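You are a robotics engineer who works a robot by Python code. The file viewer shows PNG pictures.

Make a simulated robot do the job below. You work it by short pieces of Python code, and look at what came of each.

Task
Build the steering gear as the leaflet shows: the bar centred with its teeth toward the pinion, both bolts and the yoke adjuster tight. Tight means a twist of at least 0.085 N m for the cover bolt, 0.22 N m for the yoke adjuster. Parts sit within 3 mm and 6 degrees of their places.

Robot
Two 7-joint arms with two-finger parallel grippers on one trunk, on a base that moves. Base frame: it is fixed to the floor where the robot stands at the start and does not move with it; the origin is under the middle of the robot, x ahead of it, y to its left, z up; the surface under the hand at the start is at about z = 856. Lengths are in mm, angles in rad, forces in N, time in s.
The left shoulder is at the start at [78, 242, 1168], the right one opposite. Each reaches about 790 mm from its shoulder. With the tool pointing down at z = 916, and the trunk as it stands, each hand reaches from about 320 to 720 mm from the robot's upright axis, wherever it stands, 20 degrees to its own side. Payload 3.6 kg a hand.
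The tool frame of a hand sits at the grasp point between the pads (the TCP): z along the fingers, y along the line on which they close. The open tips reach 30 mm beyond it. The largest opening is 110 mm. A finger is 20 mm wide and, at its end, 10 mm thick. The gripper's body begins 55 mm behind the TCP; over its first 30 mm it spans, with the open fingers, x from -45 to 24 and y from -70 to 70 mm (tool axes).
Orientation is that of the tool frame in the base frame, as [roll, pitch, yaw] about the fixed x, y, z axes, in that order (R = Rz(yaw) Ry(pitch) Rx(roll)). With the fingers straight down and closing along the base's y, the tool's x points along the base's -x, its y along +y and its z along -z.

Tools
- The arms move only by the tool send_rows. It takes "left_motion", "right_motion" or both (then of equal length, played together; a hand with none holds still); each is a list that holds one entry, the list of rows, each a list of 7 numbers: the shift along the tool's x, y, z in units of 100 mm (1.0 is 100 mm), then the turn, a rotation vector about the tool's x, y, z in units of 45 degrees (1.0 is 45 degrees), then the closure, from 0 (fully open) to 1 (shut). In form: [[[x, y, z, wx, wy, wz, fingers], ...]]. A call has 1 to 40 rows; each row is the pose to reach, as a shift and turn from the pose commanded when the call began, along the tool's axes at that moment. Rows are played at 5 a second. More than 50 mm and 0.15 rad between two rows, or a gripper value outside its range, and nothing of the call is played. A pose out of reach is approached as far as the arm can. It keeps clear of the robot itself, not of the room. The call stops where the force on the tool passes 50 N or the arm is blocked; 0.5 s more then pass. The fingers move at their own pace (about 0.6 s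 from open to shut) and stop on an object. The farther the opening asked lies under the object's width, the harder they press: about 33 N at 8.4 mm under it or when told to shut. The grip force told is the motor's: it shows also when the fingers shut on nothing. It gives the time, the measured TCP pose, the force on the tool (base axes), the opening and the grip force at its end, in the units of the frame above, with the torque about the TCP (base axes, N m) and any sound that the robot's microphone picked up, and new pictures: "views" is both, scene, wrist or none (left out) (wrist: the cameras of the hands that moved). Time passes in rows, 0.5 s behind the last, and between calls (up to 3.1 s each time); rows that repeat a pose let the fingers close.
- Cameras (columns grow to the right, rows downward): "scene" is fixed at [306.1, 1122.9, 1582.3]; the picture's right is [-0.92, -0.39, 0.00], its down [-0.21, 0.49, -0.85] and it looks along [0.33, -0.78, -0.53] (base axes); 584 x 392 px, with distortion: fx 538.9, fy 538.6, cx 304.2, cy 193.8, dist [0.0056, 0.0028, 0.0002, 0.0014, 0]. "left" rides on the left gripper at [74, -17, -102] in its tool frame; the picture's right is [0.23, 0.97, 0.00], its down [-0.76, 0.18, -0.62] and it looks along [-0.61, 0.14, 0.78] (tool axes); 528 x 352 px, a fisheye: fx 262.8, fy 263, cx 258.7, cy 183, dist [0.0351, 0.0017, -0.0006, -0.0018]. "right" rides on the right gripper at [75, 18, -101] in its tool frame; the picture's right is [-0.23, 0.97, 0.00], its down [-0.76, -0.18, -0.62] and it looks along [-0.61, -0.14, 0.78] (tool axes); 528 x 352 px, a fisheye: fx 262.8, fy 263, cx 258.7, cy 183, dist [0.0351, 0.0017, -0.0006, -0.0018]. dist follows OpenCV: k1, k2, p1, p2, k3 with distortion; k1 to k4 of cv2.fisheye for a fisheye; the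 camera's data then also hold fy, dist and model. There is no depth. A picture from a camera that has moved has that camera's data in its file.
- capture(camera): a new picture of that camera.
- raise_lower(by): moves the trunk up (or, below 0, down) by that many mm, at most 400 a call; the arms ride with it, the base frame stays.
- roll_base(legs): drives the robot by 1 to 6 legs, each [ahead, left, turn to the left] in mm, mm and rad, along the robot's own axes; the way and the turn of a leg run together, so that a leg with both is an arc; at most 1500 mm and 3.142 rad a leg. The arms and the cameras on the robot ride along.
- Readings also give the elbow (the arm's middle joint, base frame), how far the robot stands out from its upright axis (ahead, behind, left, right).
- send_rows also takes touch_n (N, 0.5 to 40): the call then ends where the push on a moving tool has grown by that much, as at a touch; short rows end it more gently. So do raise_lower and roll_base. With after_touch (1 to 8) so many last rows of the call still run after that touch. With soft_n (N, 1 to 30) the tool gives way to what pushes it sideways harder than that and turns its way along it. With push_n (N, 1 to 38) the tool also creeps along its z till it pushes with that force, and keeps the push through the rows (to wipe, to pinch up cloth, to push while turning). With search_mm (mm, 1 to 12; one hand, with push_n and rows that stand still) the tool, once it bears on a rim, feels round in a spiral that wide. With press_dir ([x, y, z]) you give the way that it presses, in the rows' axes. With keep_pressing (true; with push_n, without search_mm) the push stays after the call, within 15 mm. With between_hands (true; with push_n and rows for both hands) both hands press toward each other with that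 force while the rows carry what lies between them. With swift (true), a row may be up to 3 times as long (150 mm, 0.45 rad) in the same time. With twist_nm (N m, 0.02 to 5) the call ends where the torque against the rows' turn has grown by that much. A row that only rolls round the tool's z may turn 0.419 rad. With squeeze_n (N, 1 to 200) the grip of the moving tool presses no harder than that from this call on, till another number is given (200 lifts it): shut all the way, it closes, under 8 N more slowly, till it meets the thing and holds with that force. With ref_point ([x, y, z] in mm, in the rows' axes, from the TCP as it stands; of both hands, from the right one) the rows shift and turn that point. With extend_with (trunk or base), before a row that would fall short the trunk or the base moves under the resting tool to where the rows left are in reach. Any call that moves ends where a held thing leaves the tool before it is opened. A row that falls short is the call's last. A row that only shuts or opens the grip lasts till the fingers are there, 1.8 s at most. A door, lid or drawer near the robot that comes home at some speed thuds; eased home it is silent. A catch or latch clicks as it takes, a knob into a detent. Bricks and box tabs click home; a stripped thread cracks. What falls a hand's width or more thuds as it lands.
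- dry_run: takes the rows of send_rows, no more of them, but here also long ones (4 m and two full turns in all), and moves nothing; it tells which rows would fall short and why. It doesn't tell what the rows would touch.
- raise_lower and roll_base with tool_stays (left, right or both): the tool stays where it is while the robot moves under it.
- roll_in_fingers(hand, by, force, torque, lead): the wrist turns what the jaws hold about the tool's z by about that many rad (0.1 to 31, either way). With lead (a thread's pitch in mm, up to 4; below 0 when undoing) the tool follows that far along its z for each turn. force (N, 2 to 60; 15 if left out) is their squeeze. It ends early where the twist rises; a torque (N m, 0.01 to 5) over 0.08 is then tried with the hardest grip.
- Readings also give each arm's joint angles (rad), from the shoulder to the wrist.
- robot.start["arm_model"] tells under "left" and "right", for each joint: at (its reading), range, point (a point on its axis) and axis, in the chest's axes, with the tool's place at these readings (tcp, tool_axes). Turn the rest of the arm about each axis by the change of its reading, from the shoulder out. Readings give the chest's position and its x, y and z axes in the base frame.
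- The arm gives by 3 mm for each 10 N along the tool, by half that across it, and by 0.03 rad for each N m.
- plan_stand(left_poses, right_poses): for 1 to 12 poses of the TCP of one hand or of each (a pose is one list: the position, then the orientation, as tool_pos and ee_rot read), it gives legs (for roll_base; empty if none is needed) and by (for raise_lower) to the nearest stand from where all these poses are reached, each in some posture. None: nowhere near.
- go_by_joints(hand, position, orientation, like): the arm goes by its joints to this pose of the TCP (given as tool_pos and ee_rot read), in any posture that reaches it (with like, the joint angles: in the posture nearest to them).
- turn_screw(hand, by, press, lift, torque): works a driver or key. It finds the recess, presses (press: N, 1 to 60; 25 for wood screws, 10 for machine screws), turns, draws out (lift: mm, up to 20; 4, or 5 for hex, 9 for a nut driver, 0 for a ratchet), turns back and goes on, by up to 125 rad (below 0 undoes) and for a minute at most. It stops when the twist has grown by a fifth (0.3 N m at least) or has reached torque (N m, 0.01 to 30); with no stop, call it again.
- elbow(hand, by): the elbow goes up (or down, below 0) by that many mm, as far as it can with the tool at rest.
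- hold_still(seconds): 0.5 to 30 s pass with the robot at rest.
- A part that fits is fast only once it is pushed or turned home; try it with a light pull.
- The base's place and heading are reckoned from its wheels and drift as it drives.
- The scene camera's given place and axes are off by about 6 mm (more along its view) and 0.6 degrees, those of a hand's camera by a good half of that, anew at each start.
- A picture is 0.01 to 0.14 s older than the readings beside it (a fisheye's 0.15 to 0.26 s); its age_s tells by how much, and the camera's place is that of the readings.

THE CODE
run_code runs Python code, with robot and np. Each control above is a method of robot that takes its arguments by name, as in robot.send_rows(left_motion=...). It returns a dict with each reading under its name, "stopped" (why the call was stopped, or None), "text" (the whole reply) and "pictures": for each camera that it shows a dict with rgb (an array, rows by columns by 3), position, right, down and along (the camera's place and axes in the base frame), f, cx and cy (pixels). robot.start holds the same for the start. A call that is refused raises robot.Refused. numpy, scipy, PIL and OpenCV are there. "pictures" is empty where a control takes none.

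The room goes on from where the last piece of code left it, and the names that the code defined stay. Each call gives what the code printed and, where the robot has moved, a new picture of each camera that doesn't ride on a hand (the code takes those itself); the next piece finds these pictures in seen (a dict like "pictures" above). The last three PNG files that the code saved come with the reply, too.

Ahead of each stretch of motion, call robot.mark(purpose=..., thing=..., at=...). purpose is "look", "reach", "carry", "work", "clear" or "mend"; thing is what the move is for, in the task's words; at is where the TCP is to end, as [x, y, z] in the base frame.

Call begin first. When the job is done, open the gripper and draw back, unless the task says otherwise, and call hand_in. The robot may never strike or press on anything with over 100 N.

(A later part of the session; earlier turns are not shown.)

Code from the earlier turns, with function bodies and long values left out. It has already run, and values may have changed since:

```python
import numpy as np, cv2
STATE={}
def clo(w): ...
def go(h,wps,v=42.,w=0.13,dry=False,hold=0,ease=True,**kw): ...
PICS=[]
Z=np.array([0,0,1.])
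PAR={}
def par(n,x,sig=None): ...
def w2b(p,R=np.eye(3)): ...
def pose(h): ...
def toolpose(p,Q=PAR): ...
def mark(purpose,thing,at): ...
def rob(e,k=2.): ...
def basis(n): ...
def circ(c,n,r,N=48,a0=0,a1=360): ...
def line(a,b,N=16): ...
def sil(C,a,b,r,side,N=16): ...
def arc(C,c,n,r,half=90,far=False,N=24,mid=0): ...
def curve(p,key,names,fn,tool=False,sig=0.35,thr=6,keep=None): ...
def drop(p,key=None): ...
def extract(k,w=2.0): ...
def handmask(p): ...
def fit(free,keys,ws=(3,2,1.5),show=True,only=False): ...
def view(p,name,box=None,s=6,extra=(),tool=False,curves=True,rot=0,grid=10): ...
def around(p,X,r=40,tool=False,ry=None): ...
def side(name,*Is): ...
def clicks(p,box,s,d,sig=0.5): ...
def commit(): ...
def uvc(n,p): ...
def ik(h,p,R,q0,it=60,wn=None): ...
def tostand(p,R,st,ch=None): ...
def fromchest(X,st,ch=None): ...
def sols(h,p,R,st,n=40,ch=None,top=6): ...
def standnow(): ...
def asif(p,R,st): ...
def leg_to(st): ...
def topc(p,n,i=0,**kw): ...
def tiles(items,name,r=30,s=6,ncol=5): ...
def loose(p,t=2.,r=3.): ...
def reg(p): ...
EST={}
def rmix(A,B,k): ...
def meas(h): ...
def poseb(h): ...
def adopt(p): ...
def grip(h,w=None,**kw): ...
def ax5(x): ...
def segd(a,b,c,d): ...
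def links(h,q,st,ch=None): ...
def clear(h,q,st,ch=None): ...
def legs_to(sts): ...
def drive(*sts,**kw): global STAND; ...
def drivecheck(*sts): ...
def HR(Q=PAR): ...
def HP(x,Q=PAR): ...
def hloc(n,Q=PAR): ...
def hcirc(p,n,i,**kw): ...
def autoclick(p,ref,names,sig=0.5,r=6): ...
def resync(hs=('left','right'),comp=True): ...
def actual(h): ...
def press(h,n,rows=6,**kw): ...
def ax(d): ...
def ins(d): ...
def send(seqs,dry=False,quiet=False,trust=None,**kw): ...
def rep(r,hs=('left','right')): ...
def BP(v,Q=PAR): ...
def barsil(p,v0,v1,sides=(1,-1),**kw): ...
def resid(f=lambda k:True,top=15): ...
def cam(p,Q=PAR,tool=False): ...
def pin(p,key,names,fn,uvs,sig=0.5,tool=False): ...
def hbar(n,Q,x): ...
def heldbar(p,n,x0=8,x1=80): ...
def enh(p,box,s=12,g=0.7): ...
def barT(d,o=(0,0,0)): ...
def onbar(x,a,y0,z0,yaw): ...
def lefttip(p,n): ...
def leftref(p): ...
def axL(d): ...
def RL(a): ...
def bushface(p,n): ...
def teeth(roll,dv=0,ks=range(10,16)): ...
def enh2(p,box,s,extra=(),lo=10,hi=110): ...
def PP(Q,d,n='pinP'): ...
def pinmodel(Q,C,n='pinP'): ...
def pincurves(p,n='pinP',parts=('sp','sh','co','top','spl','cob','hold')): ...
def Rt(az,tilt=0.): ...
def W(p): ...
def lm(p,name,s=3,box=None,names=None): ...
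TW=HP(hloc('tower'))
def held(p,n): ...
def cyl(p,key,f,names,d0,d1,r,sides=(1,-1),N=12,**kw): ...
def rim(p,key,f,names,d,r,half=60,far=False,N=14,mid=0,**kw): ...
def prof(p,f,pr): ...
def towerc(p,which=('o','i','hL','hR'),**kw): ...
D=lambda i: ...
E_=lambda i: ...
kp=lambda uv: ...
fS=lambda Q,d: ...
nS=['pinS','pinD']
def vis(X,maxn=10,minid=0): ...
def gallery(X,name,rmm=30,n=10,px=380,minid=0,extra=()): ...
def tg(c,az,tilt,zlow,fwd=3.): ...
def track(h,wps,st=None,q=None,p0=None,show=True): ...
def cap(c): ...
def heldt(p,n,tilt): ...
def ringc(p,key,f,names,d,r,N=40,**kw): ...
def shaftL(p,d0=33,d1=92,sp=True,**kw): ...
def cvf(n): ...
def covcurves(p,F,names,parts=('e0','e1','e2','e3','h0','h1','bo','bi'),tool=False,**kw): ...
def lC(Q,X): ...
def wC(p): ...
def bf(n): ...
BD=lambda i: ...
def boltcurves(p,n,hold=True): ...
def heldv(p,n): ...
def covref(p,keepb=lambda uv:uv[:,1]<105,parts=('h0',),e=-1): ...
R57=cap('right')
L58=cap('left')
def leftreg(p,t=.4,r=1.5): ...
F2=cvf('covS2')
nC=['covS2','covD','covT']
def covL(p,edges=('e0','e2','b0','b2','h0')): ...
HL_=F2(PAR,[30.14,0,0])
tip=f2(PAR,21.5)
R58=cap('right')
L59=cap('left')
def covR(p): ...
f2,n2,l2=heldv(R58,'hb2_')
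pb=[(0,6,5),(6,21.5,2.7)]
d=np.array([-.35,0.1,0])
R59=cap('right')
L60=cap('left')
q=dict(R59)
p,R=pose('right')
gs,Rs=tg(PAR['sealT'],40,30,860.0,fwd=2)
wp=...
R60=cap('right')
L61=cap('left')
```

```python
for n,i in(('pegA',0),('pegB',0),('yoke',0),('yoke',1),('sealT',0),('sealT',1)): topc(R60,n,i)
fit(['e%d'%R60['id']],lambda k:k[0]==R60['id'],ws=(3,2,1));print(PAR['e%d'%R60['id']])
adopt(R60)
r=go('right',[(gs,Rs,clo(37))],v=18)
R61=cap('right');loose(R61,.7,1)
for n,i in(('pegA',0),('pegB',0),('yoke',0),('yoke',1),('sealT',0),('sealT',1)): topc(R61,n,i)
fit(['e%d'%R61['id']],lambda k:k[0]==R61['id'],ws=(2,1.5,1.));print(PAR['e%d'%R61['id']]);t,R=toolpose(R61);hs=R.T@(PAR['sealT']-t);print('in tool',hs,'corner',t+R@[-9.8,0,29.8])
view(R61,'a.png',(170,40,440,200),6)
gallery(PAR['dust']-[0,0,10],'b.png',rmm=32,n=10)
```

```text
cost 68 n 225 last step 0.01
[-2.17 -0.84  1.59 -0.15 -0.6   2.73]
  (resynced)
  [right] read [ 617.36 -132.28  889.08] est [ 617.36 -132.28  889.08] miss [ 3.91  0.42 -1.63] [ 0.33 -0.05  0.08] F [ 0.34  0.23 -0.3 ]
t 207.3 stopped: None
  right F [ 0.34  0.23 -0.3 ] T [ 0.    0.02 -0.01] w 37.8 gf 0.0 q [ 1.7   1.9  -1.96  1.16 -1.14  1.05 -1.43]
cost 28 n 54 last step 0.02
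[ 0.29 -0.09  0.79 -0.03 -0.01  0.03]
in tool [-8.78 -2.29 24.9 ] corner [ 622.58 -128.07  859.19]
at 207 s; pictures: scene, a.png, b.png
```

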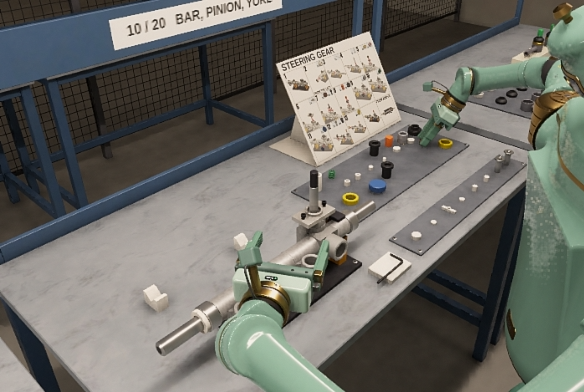

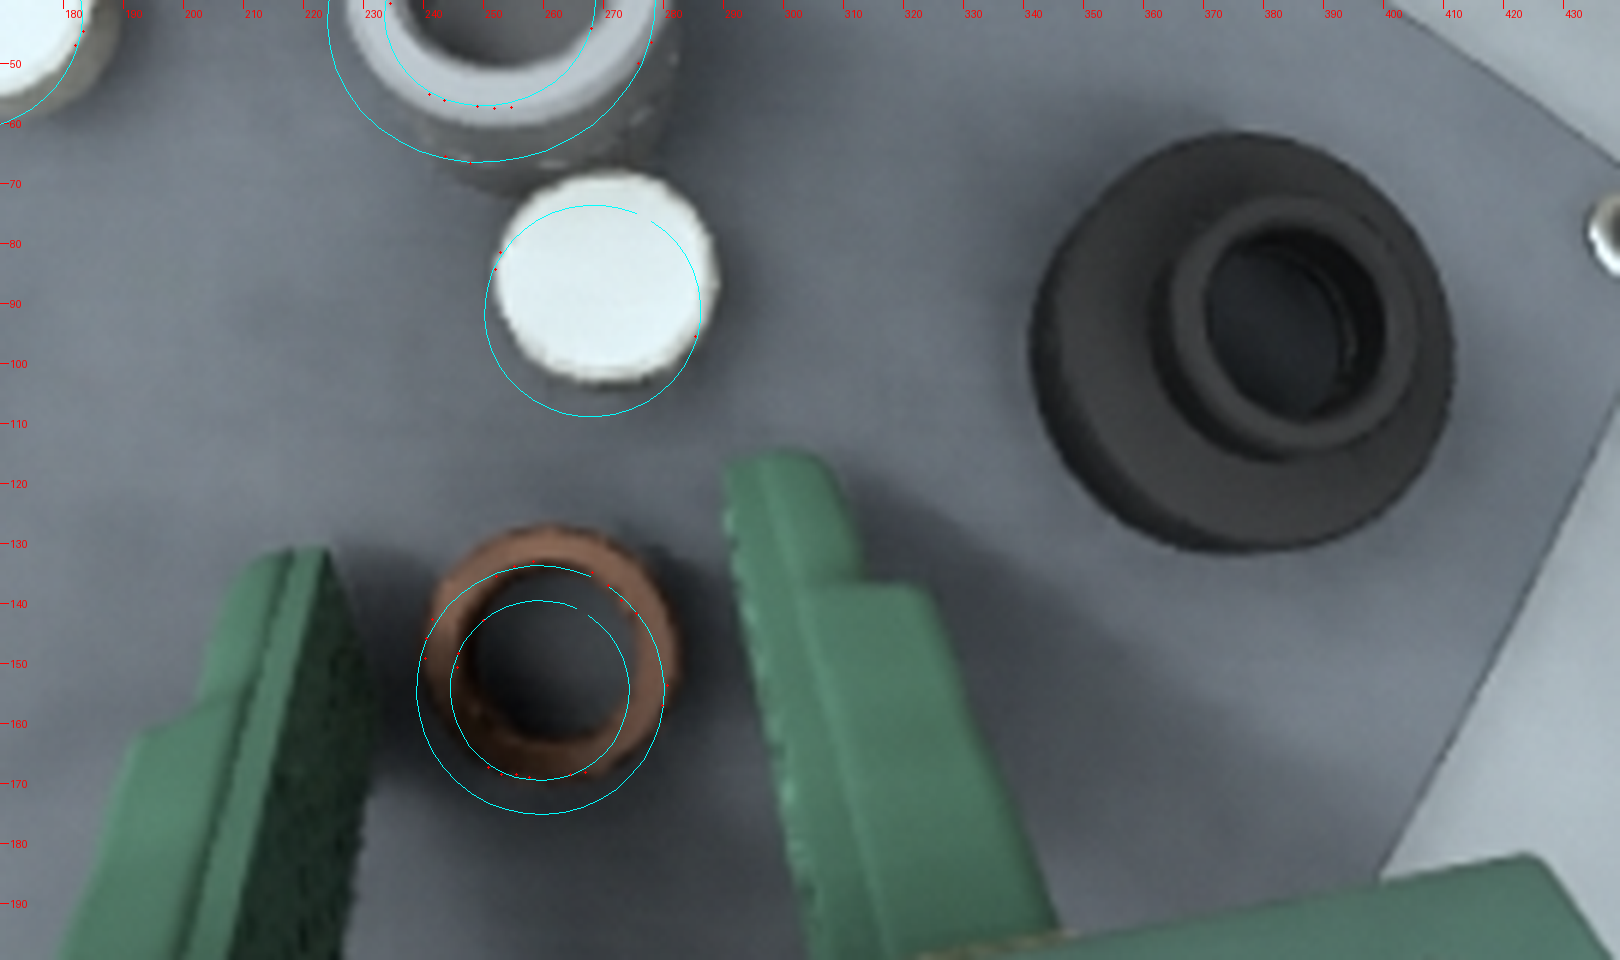

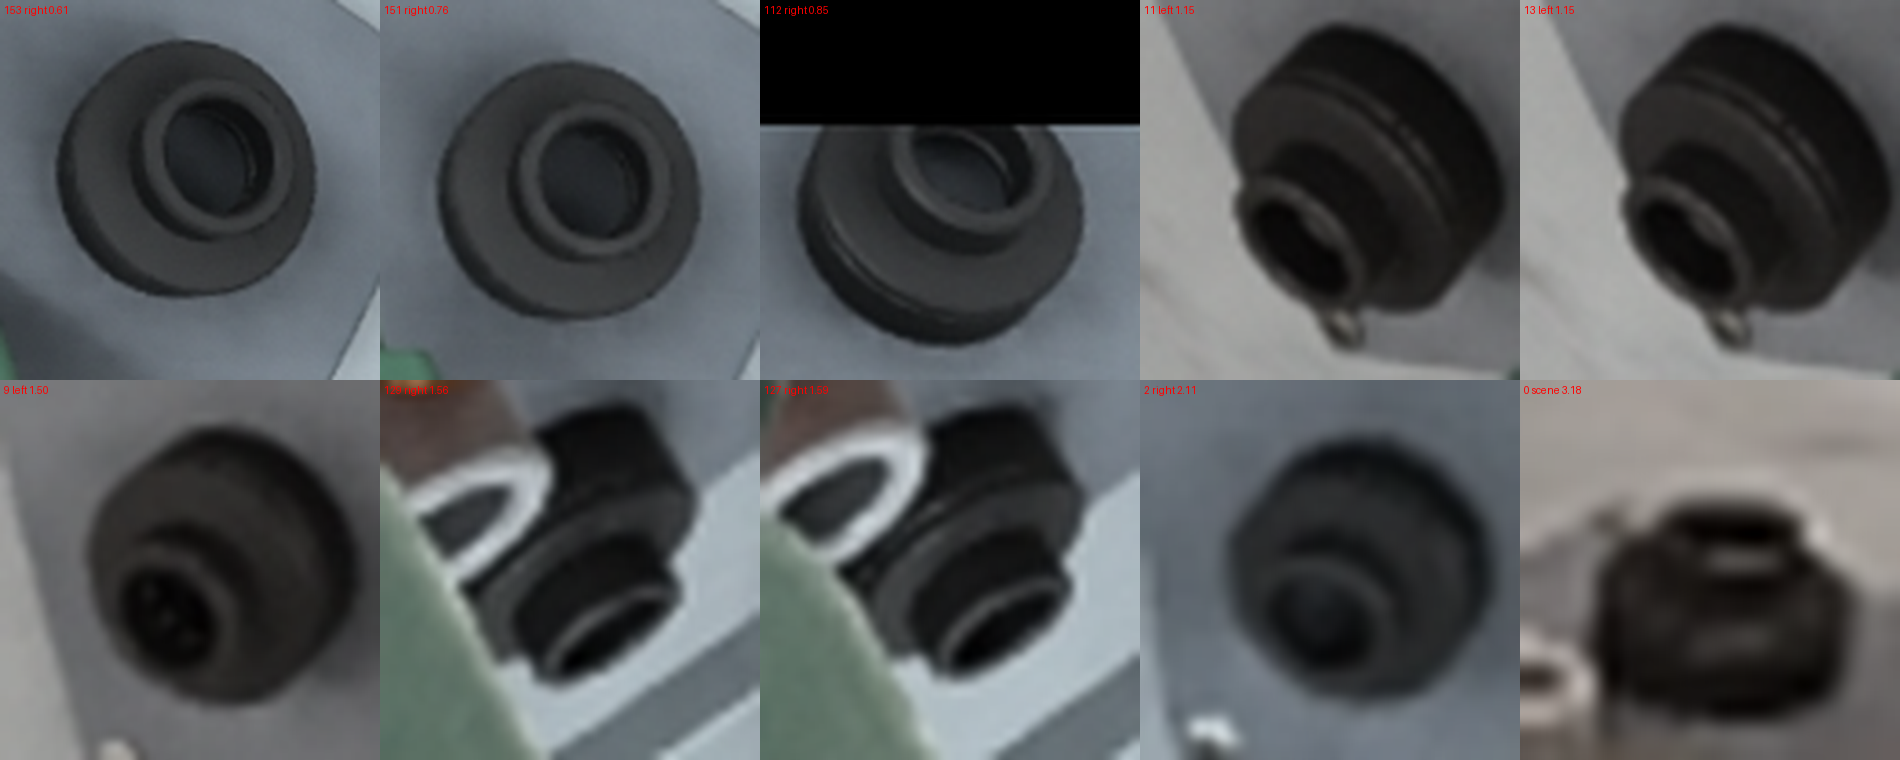

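```python
src=open('lib9.py').read().replace("np.linalg.norm(e)>3.5+0.6","np.linalg.norm(e)>6+0.6");exec(src)
EST['right']=w2b(gs,Rs);R61['tcp'],R61['Rt']=EST['right'];PAR['e%d'%R61['id']][:]=0
fit(['e%d'%R61['id']],lambda k:k[0]==R61['id'],ws=(2,1.5,1.));print(PAR['e%d'%R61['id']]);t,R=toolpose(R61);hs=R.T@(PAR['sealT']-t);print('in tool',hs,'corner',t+R@[-9.8,0,29.8])
if abs(hs[1])<1.5 and -7.5<hs[0]<-4.5:
    adopt(R61);r=grip('right');w=STATE['right_width']
    if 21<w<27:
        hs[1]=0;p,R=pose('right');R2=Rt(90,30);PT=fS(PAR,0)
        tgt=PT+[0,0,16]-R2@hs
        mark('carry','seal',TW+[0,0,18]-R2@hs)
        r=go('right',[(p+[0,3,55],R,None),(np.array([560,250,1085.]),rmix(R,R2,.7),None),(tgt+[10,-80,12],R2,None),(tgt+[0,-15,6],R2,None),(tgt,R2,None)],v=48,w=.14,hold=2)
R62=cap('right');L62=cap('left')
side('a.png',view(R62,'tmp.jpg',(210,100,320,200),9,extra=[circ(PT,Z,7.5)]),view(L62,'tmp.jpg',(210,0,300,140),7,extra=[circ(PT,Z,7.5)]))
```

```text
cost 74 n 211 last step 0.01
[ 0.48 -0.07 -0.08 -0.73 -0.61  1.12]
in tool [-6.33 -0.38 27.15] corner [ 618.87 -128.73  859.92]
  [right] read [ 617.86 -132.19  889.38] est [ 614.33 -132.77  890.5 ] miss [ 3.93  0.58 -1.25] [0.44 0.05 0.07] F [0.33 0.49 0.05]
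t 207.8 stopped: None
  right F [ 0.04 -0.09 -0.3 ] T [-0.02  0.02 -0.02] w 24.7 gf 32.9 q [ 1.69  1.9  -1.96  1.16 -1.14  1.05 -1.43]
  [right] read [ 474.12  517.22 1134.  ] est [ 472.08  515.95 1134.05] miss [ 2.94  1.76 -0.08] [ 0.2  -0.04 -0.14] F [ 0.04  0.63 -0.33]
t 211.9 stopped: None
  right F [-0.67  0.07 -0.3 ] T [-0.03 -0.01  0.  ] w 24.7 gf 33.0 q [ 1.74  0.75 -1.14  1.83 -2.08  1.77 -0.41]
at 212 s; pictures: scene, a.png
```

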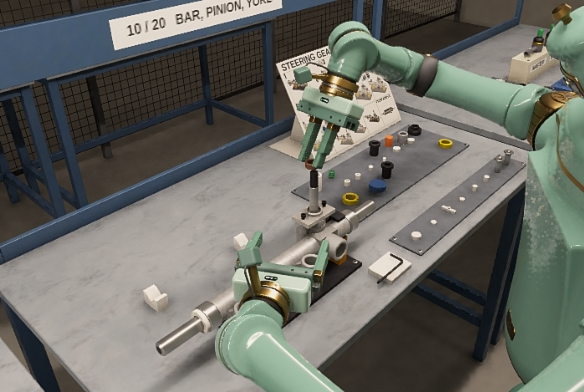

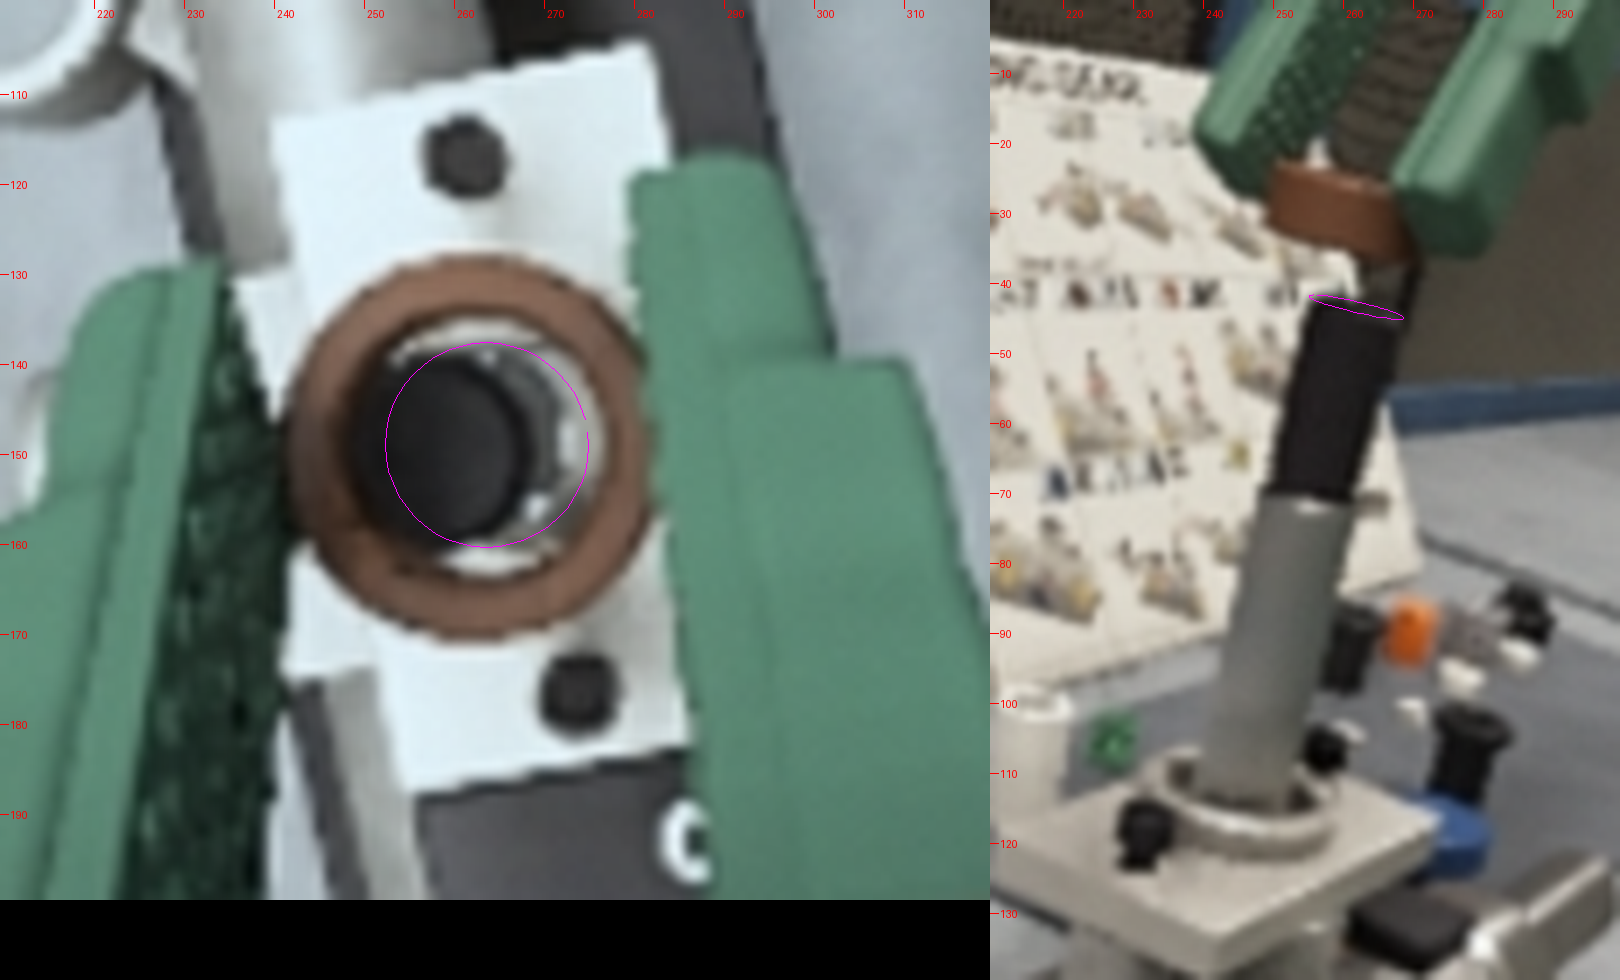

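```python
par('hS',[*hs,0,0],[.7,.4,.7,15,8]);par('rS',[12.5,9.0],[.15,.3])
def ringfit(p,n,rn,tilt=30,idx=(0,1)):
    f,ns,l=heldt(p,n,tilt)
    for i in idx: ringc(p,n+'%d'%i,l,[n,rn],0,lambda Q,i=i:Q[rn][i],tool=True)
    return f,ns,l
def covTop(p):
    topc(p,'eye1',0);topc(p,'eye1',1)
    curve(p,'c2_e0',nC,lambda Q,C:F2(Q,line([Q['covD'][0],-19,0],[Q['covD'][0],19,0],16)),thr=4)
    curve(p,'c2_e1',nC,lambda Q,C:F2(Q,line([-Q['covD'][0],-15,0],[-Q['covD'][0],19,0],16)),thr=4)
    for s in (1,-1): curve(p,'c2_es%d'%s,nC,lambda Q,C,s=s:F2(Q,line([24,s*Q['covD'][1],0],[37,s*Q['covD'][1],0],8)),thr=4)
loose(R62,2.5,1.5);fZ,nZ,lZ=ringfit(R62,'hS','rS');PAR['e%d'%R62['id']][:3]=[3.7,.8,0];covTop(R62)
pin(R62,'ptop',nS,lambda Q,C:circ(fS(Q,0),Z,7.3,80),[(210+x/9-.5,100+y/9-.5) for x,y in((430,355),(500,385),(530,450),(505,520),(440,548))])
fit(['hS','rS','e%d'%R62['id']],lambda k:k[0]==R62['id'],ws=(2,1.5,1))
b=fZ(PAR,9.5);print(PAR['e%d'%R62['id']],b,fS(PAR,0))
adopt(R62);p,R=pose('right');d=(fS(PAR,0)-b)*[1,1,0];print(d)
r=go('right',[(p+d+[0,0,1093-b[2]],R,None)],v=4,ease=False,hold=1)
R63=cap('right');L63=cap('left');loose(R63,1,1);fZ,nZ,lZ=ringfit(R63,'hS','rS');covTop(R63)
curve(R63,'ptop',nS,lambda Q,C:circ(fS(Q,1.5),Z,7.5,30),keep=lambda uv:uv[:,0]>260)
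fit(['hS','e%d'%R63['id']],lambda k:k[0]==R63['id'],ws=(2,1.5,1))
b=fZ(PAR,9.5);print(PAR['e%d'%R63['id']],b,fS(PAR,0))
q=dict(R63);q['rgb']=(255*(R63['rgb']/255.)**.6).astype(np.uint8)
side('a.png',view(q,'tmp.jpg',(230,105,295,190),11,extra=[circ(fS(PAR,0),Z,6.2)]),view(L63,'tmp.jpg',(235,15,285,80),14,extra=prof(L63,fZ,[(0,9.5,12.7)])+prof(L63,fS,[(0,30.6,7.5)])))
```

```text
cost 55 n 187 last step 0.01
  hS [-6.38 -0.13 26.33 -1.42 -0.65] +- [ 0.33  0.1   0.55 14.75  7.96]
  rS [12.91  8.65] +- [0.07 0.08]
[ 4.13 -0.34  1.74  0.43 -0.42 -2.19] [ 476.12  523.32 1100.32] [ 471.21  523.5  1091.39]
[-4.92  0.18 -0.  ]
  [right] read [ 468.18  517.03 1127.4 ] est [ 470.98  515.92 1128.36] miss [-3.09  1.28 -1.08] [0.06 0.01 0.07] F [-0.57 -0.75 -0.6 ]
t 213.1 stopped: None
  right F [-0.57 -0.75 -0.6 ] T [ 0.01  0.   -0.05] w 24.7 gf 32.9 q [ 1.72  0.75 -1.14  1.86 -2.08  1.76 -0.38]
cost 77 n 257 last step 0.00
  hS [-6.39 -0.12 26.31 -2.44 -0.09] +- [ 0.19  0.06  0.32 14.53  7.92]
[ 0.03 -0.02  1.05  0.66 -0.36 -1.38] [ 470.96  523.61 1093.95] [ 471.21  523.5  1091.39]
at 213 s; pictures: scene, a.png
```

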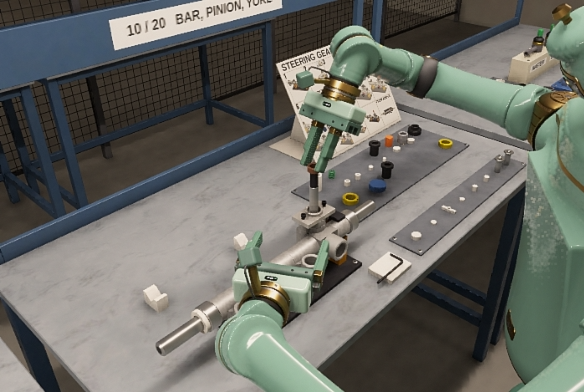

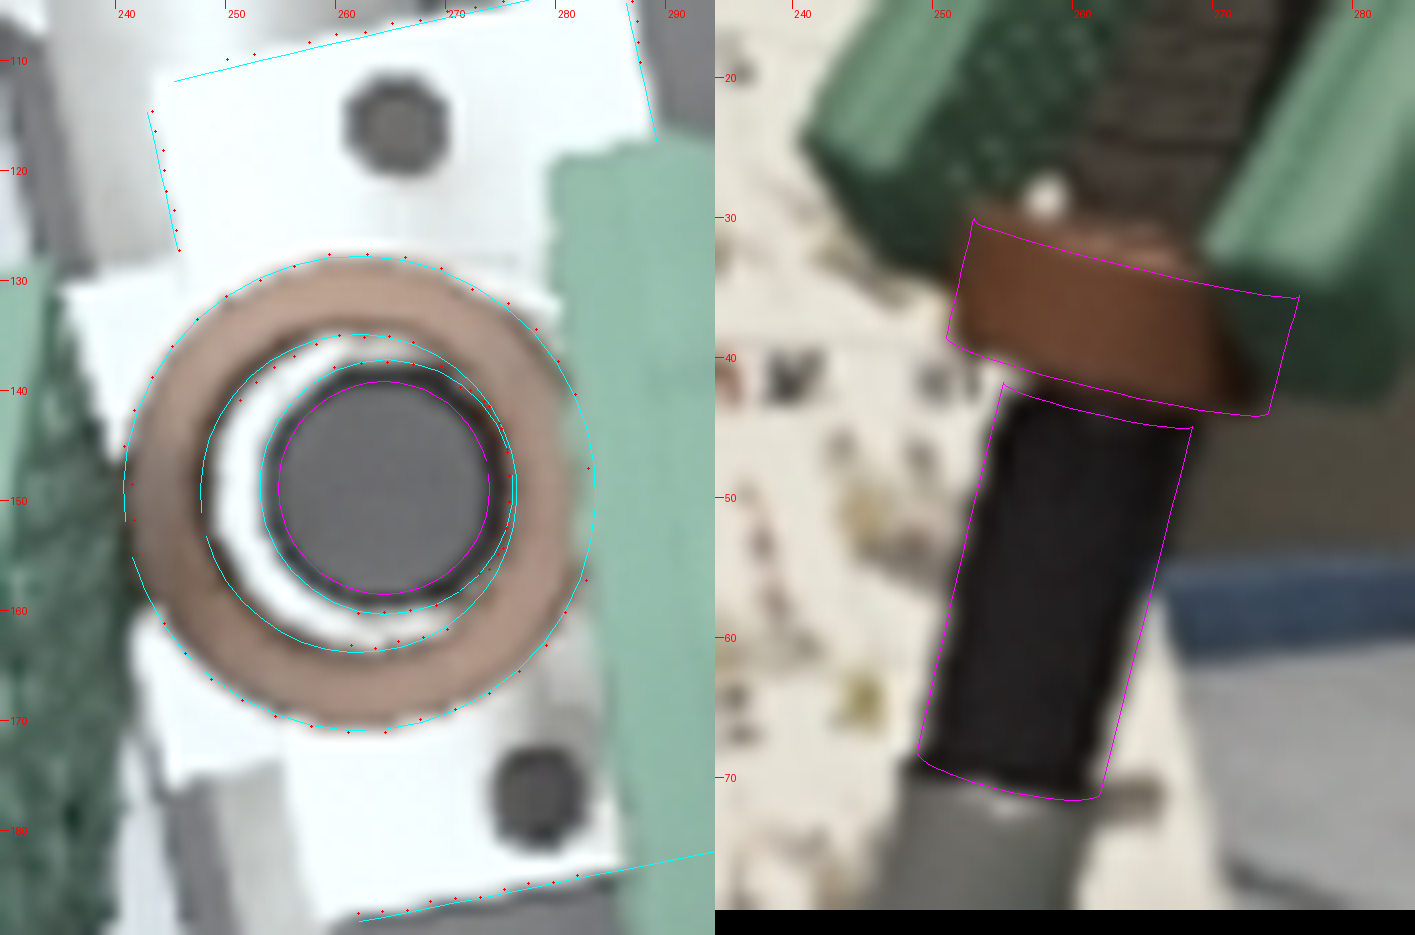

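```python
adopt(R63);p,R=pose('right');t0=fZ(PAR,0)
d=(fS(PAR,0)-t0)*[1,1,0];d2=(PAR['covS2'][:3]+[0,0.5,0]-t0)*[1,1,0];print(d,d2)
r=go('right',[(p+d+[0,0,-4],R,None),(p+d+[-.2,.4,-35],R,None),(p+d2+[0,0,1011-t0[2]],R,None)],v=5,ease=False,touch_n=7)
print('seal top z',t0[2]+actual('right')[0][2]-p[2])
R64=cap('right');L64=cap('left')
side('a.png',view(R64,'tmp.jpg',(200,80,330,210),7),view(L64,'tmp.jpg',(205,30,305,160),7))
```

```text
[ 0.25 -0.1  -0.  ] [-0.41  0.48 -0.  ]
  [right] read [ 469.38  516.31 1040.3 ] est [ 470.62  516.37 1040.29] miss [-1.21 -0.05  3.34] [ 0.24 -0.02  0.22] F [ 0.54 -0.01  2.3 ]
t 217.7 stopped: stopped in row 19 (right hand): the force on the tool changed by as much as was asked; the commanded pose now lies on the row's line, as far along as the tool got
  right F [ 0.54 -0.01  2.3 ] T [ 0.04  0.01 -0.02] w 24.7 gf 33.2 q [ 1.53  0.79 -1.18  1.94 -2.17  1.58 -0.32]
seal top z 1014.3365682133028
at 218 s; pictures: scene, a.png
```

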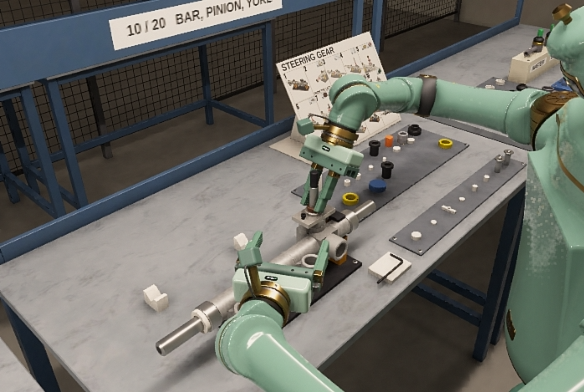

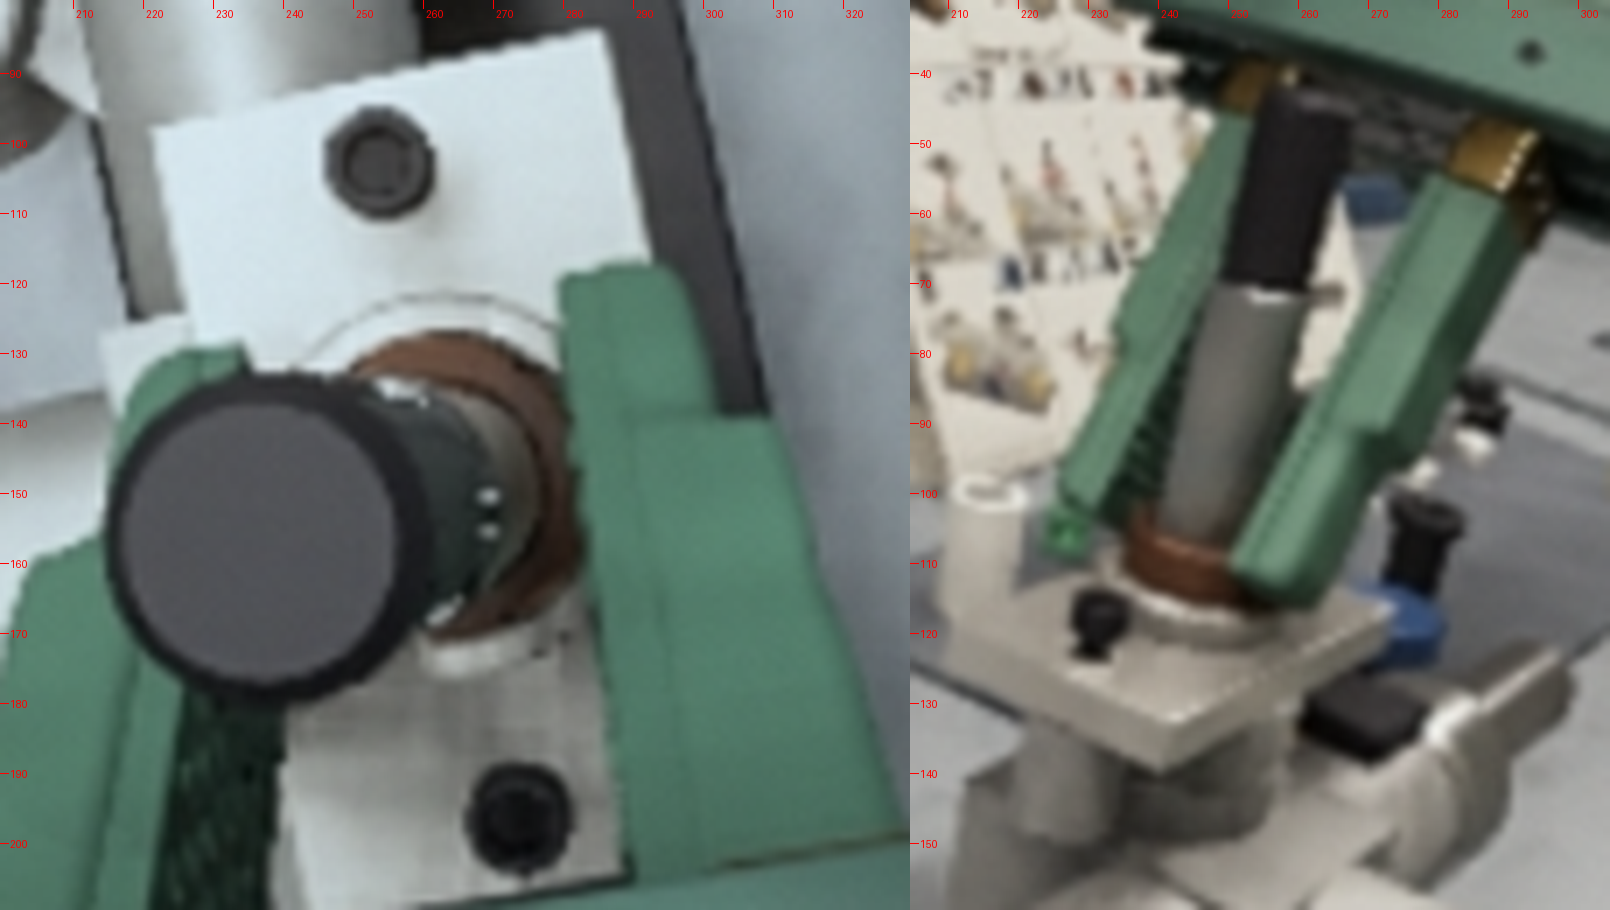

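```python
p,R=pose('right')
mark('clear','seal',p+[0,0,1])
r=send({'right':[(p+[0,0,1],R,clo(33))]*2})
R65=cap('right');L65=cap('left')
side('a.png',view(R65,'tmp.jpg',(200,80,330,210),7),view(L65,'tmp.jpg',(215,85,275,135),16))
```

```text
[right] read [ 469.11  515.88 1040.5 ] est [ 470.47  516.32 1041.21] miss [-1.51 -0.46 -0.79] [0.06 0.03 0.08] F [ 0.08 -0.5   0.2 ]
t 218.3 stopped: None
  right F [ 0.08 -0.5   0.2 ] T [-0.    0.01  0.01] w 32.7 gf 0.1 q [ 1.53  0.79 -1.18  1.94 -2.17  1.58 -0.31]
at 218 s; pictures: scene, a.png
```

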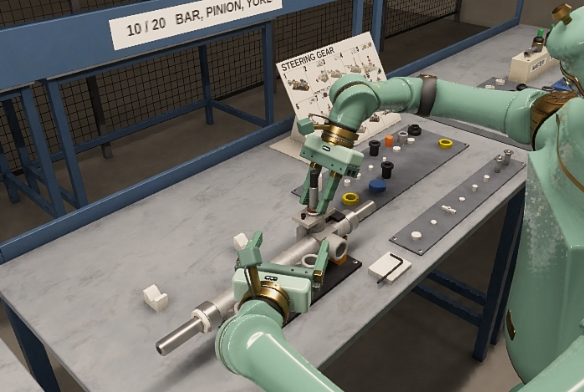

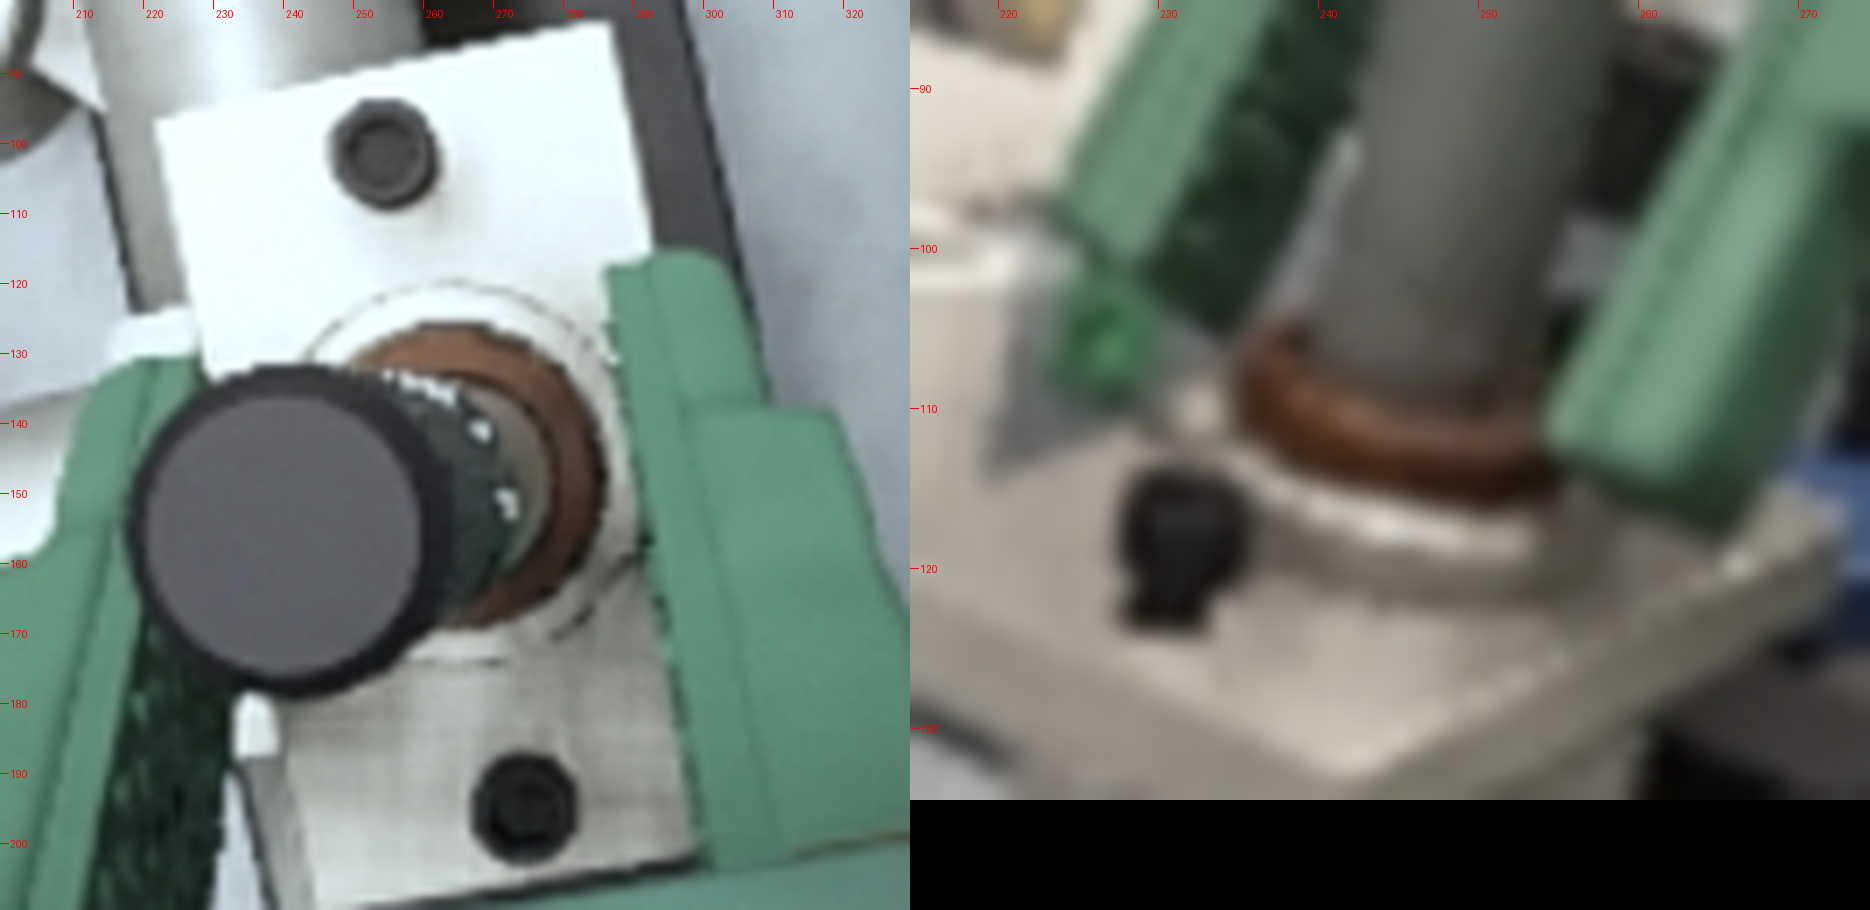

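```python
par('pock',[0.,9.4],[3,.3]);FT=cvf('cov')
curve(PICS[13],'pk',['pock','cov'],lambda Q,C:FT(Q,circ([0,0,Q['pock'][0]],Z,Q['pock'][1],40)),keep=lambda uv:(uv[:,0]<97)&(uv[:,1]>84))
par('sealH',[9.5],[2])
for i in (13,18): rim(PICS[i],'sh',bf('sealT'),['sealT','sealH'],lambda Q:Q['sealH'][0],12.9,half=70)
fit(['pock','sealH'],lambda k:k[1] in('pk','sh'),ws=(2,1.5,1))
par('sealS',[*PAR['covS2'][:2],1010.7],[.3,.3,2]);leftreg(L65);covL(L65,('e0','b0','b2'))
fit(['e%d'%L65['id']],lambda k:k[0]==L65['id'],ws=(2,1.5))
c0=PAR['covS2'][:3]
side('a.png',view(PICS[13],'tmp.jpg',(25,55,125,145),9,extra=[FT(PAR,circ([0,0,PAR['pock'][0]],Z,13.2))]),view(L65,'tmp.jpg',(225,95,265,125),26,extra=[circ(c0+[0,0,6.2],Z,17),circ(c0+[0,0,10],Z,12.9)]))
```

```text
cost 6 n 29 last step 0.01
  pock [-0.71  9.4 ] +- [0.47 0.28]
  sealH [9.36] +- [0.22]
cost 59 n 152 last step 0.00
at 218 s; pictures: a.png
```

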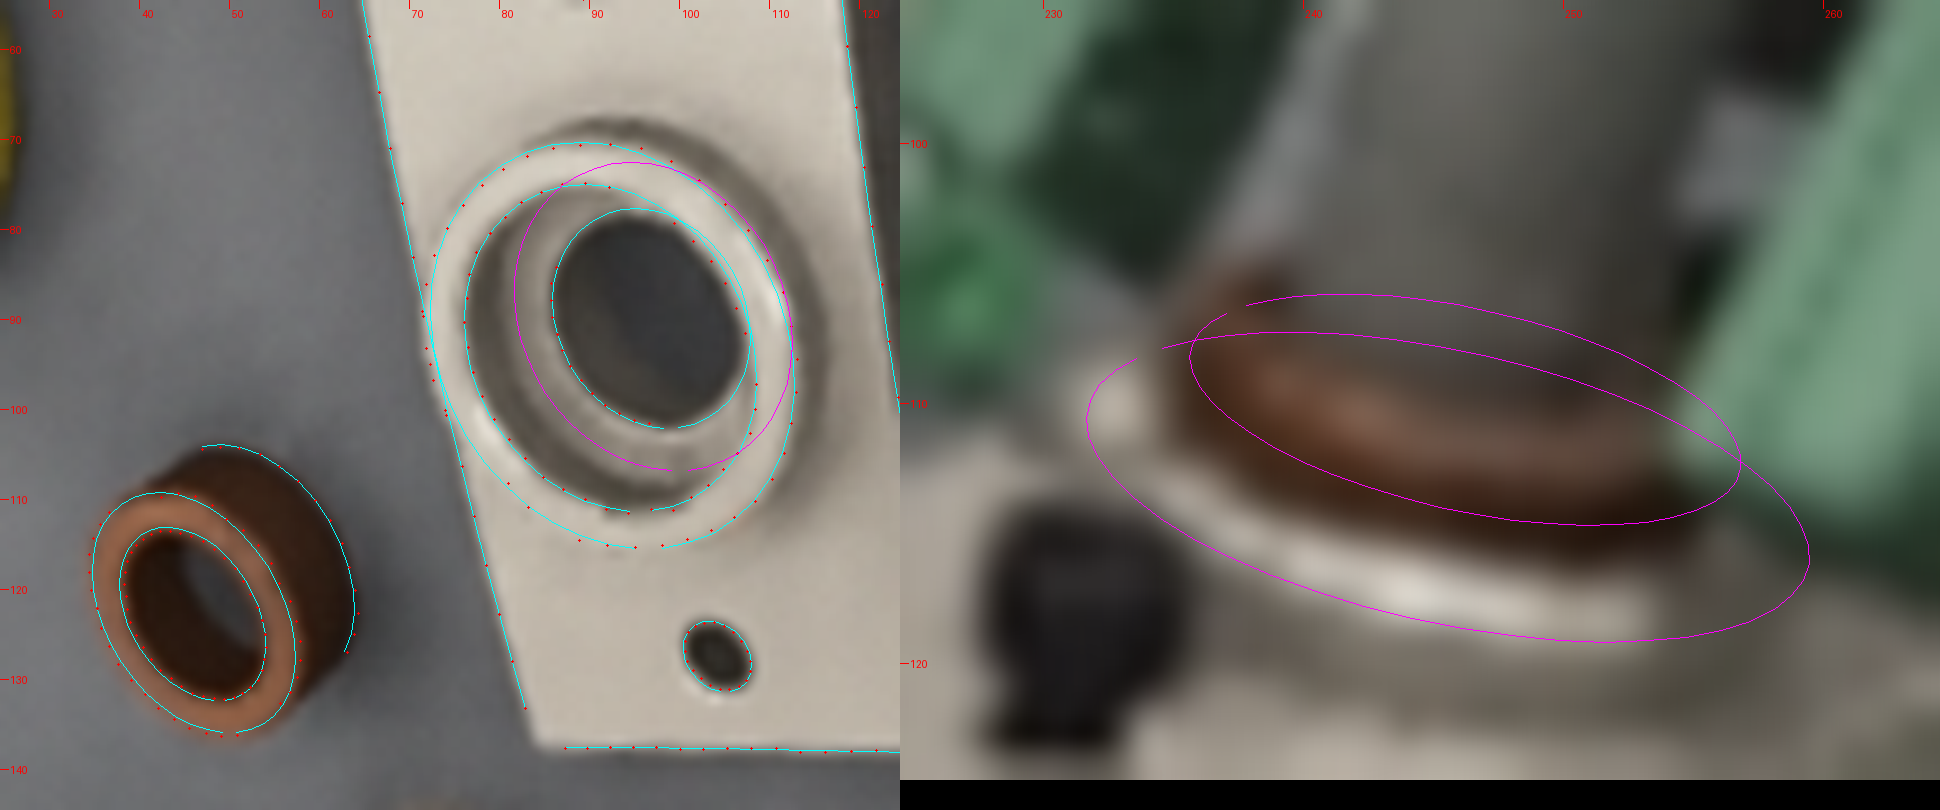

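```python
p,R=pose('right')
mark('work','seal',p+[0,0,2])
r=send({'right':[(p+[0,.5,7],R,clo(33)),(p+[0,1,7],R,clo(19.5)),(p+[0,1,7],R,clo(19.5))]},quiet=True)
print(STATE['right_width'],STATE['right_finger_force'])
r=send({'right':[(p+[0,1,z],R,clo(19.5)) for z in(4,1,-2,-5,-8)]},touch_n=16)
R66=cap('right');L66=cap('left')
side('a.png',view(L65,'tmp.jpg',(220,90,275,135),16,curves=False),view(L66,'tmp.jpg',(220,90,275,135),16))
```

```text
19.8 0.0
  [right] read [ 468.21  517.89 1044.9 ] est [ 470.47  517.32 1044.9 ] miss [-2.24  0.62 11.69] [ 0.17 -0.03  0.09] F [1.09 0.52 2.8 ]
t 220.8 stopped: stopped in row 5 (right hand): the force on the tool changed by as much as was asked; the commanded pose now lies on the row's line, as far along as the tool got
  right F [1.09 0.52 2.8 ] T [ 0.03 -0.08 -0.03] w 19.8 gf 0.0 q [ 1.54  0.79 -1.18  1.93 -2.17  1.59 -0.31]
  > heard: snap
at 221 s; pictures: scene, a.png
```

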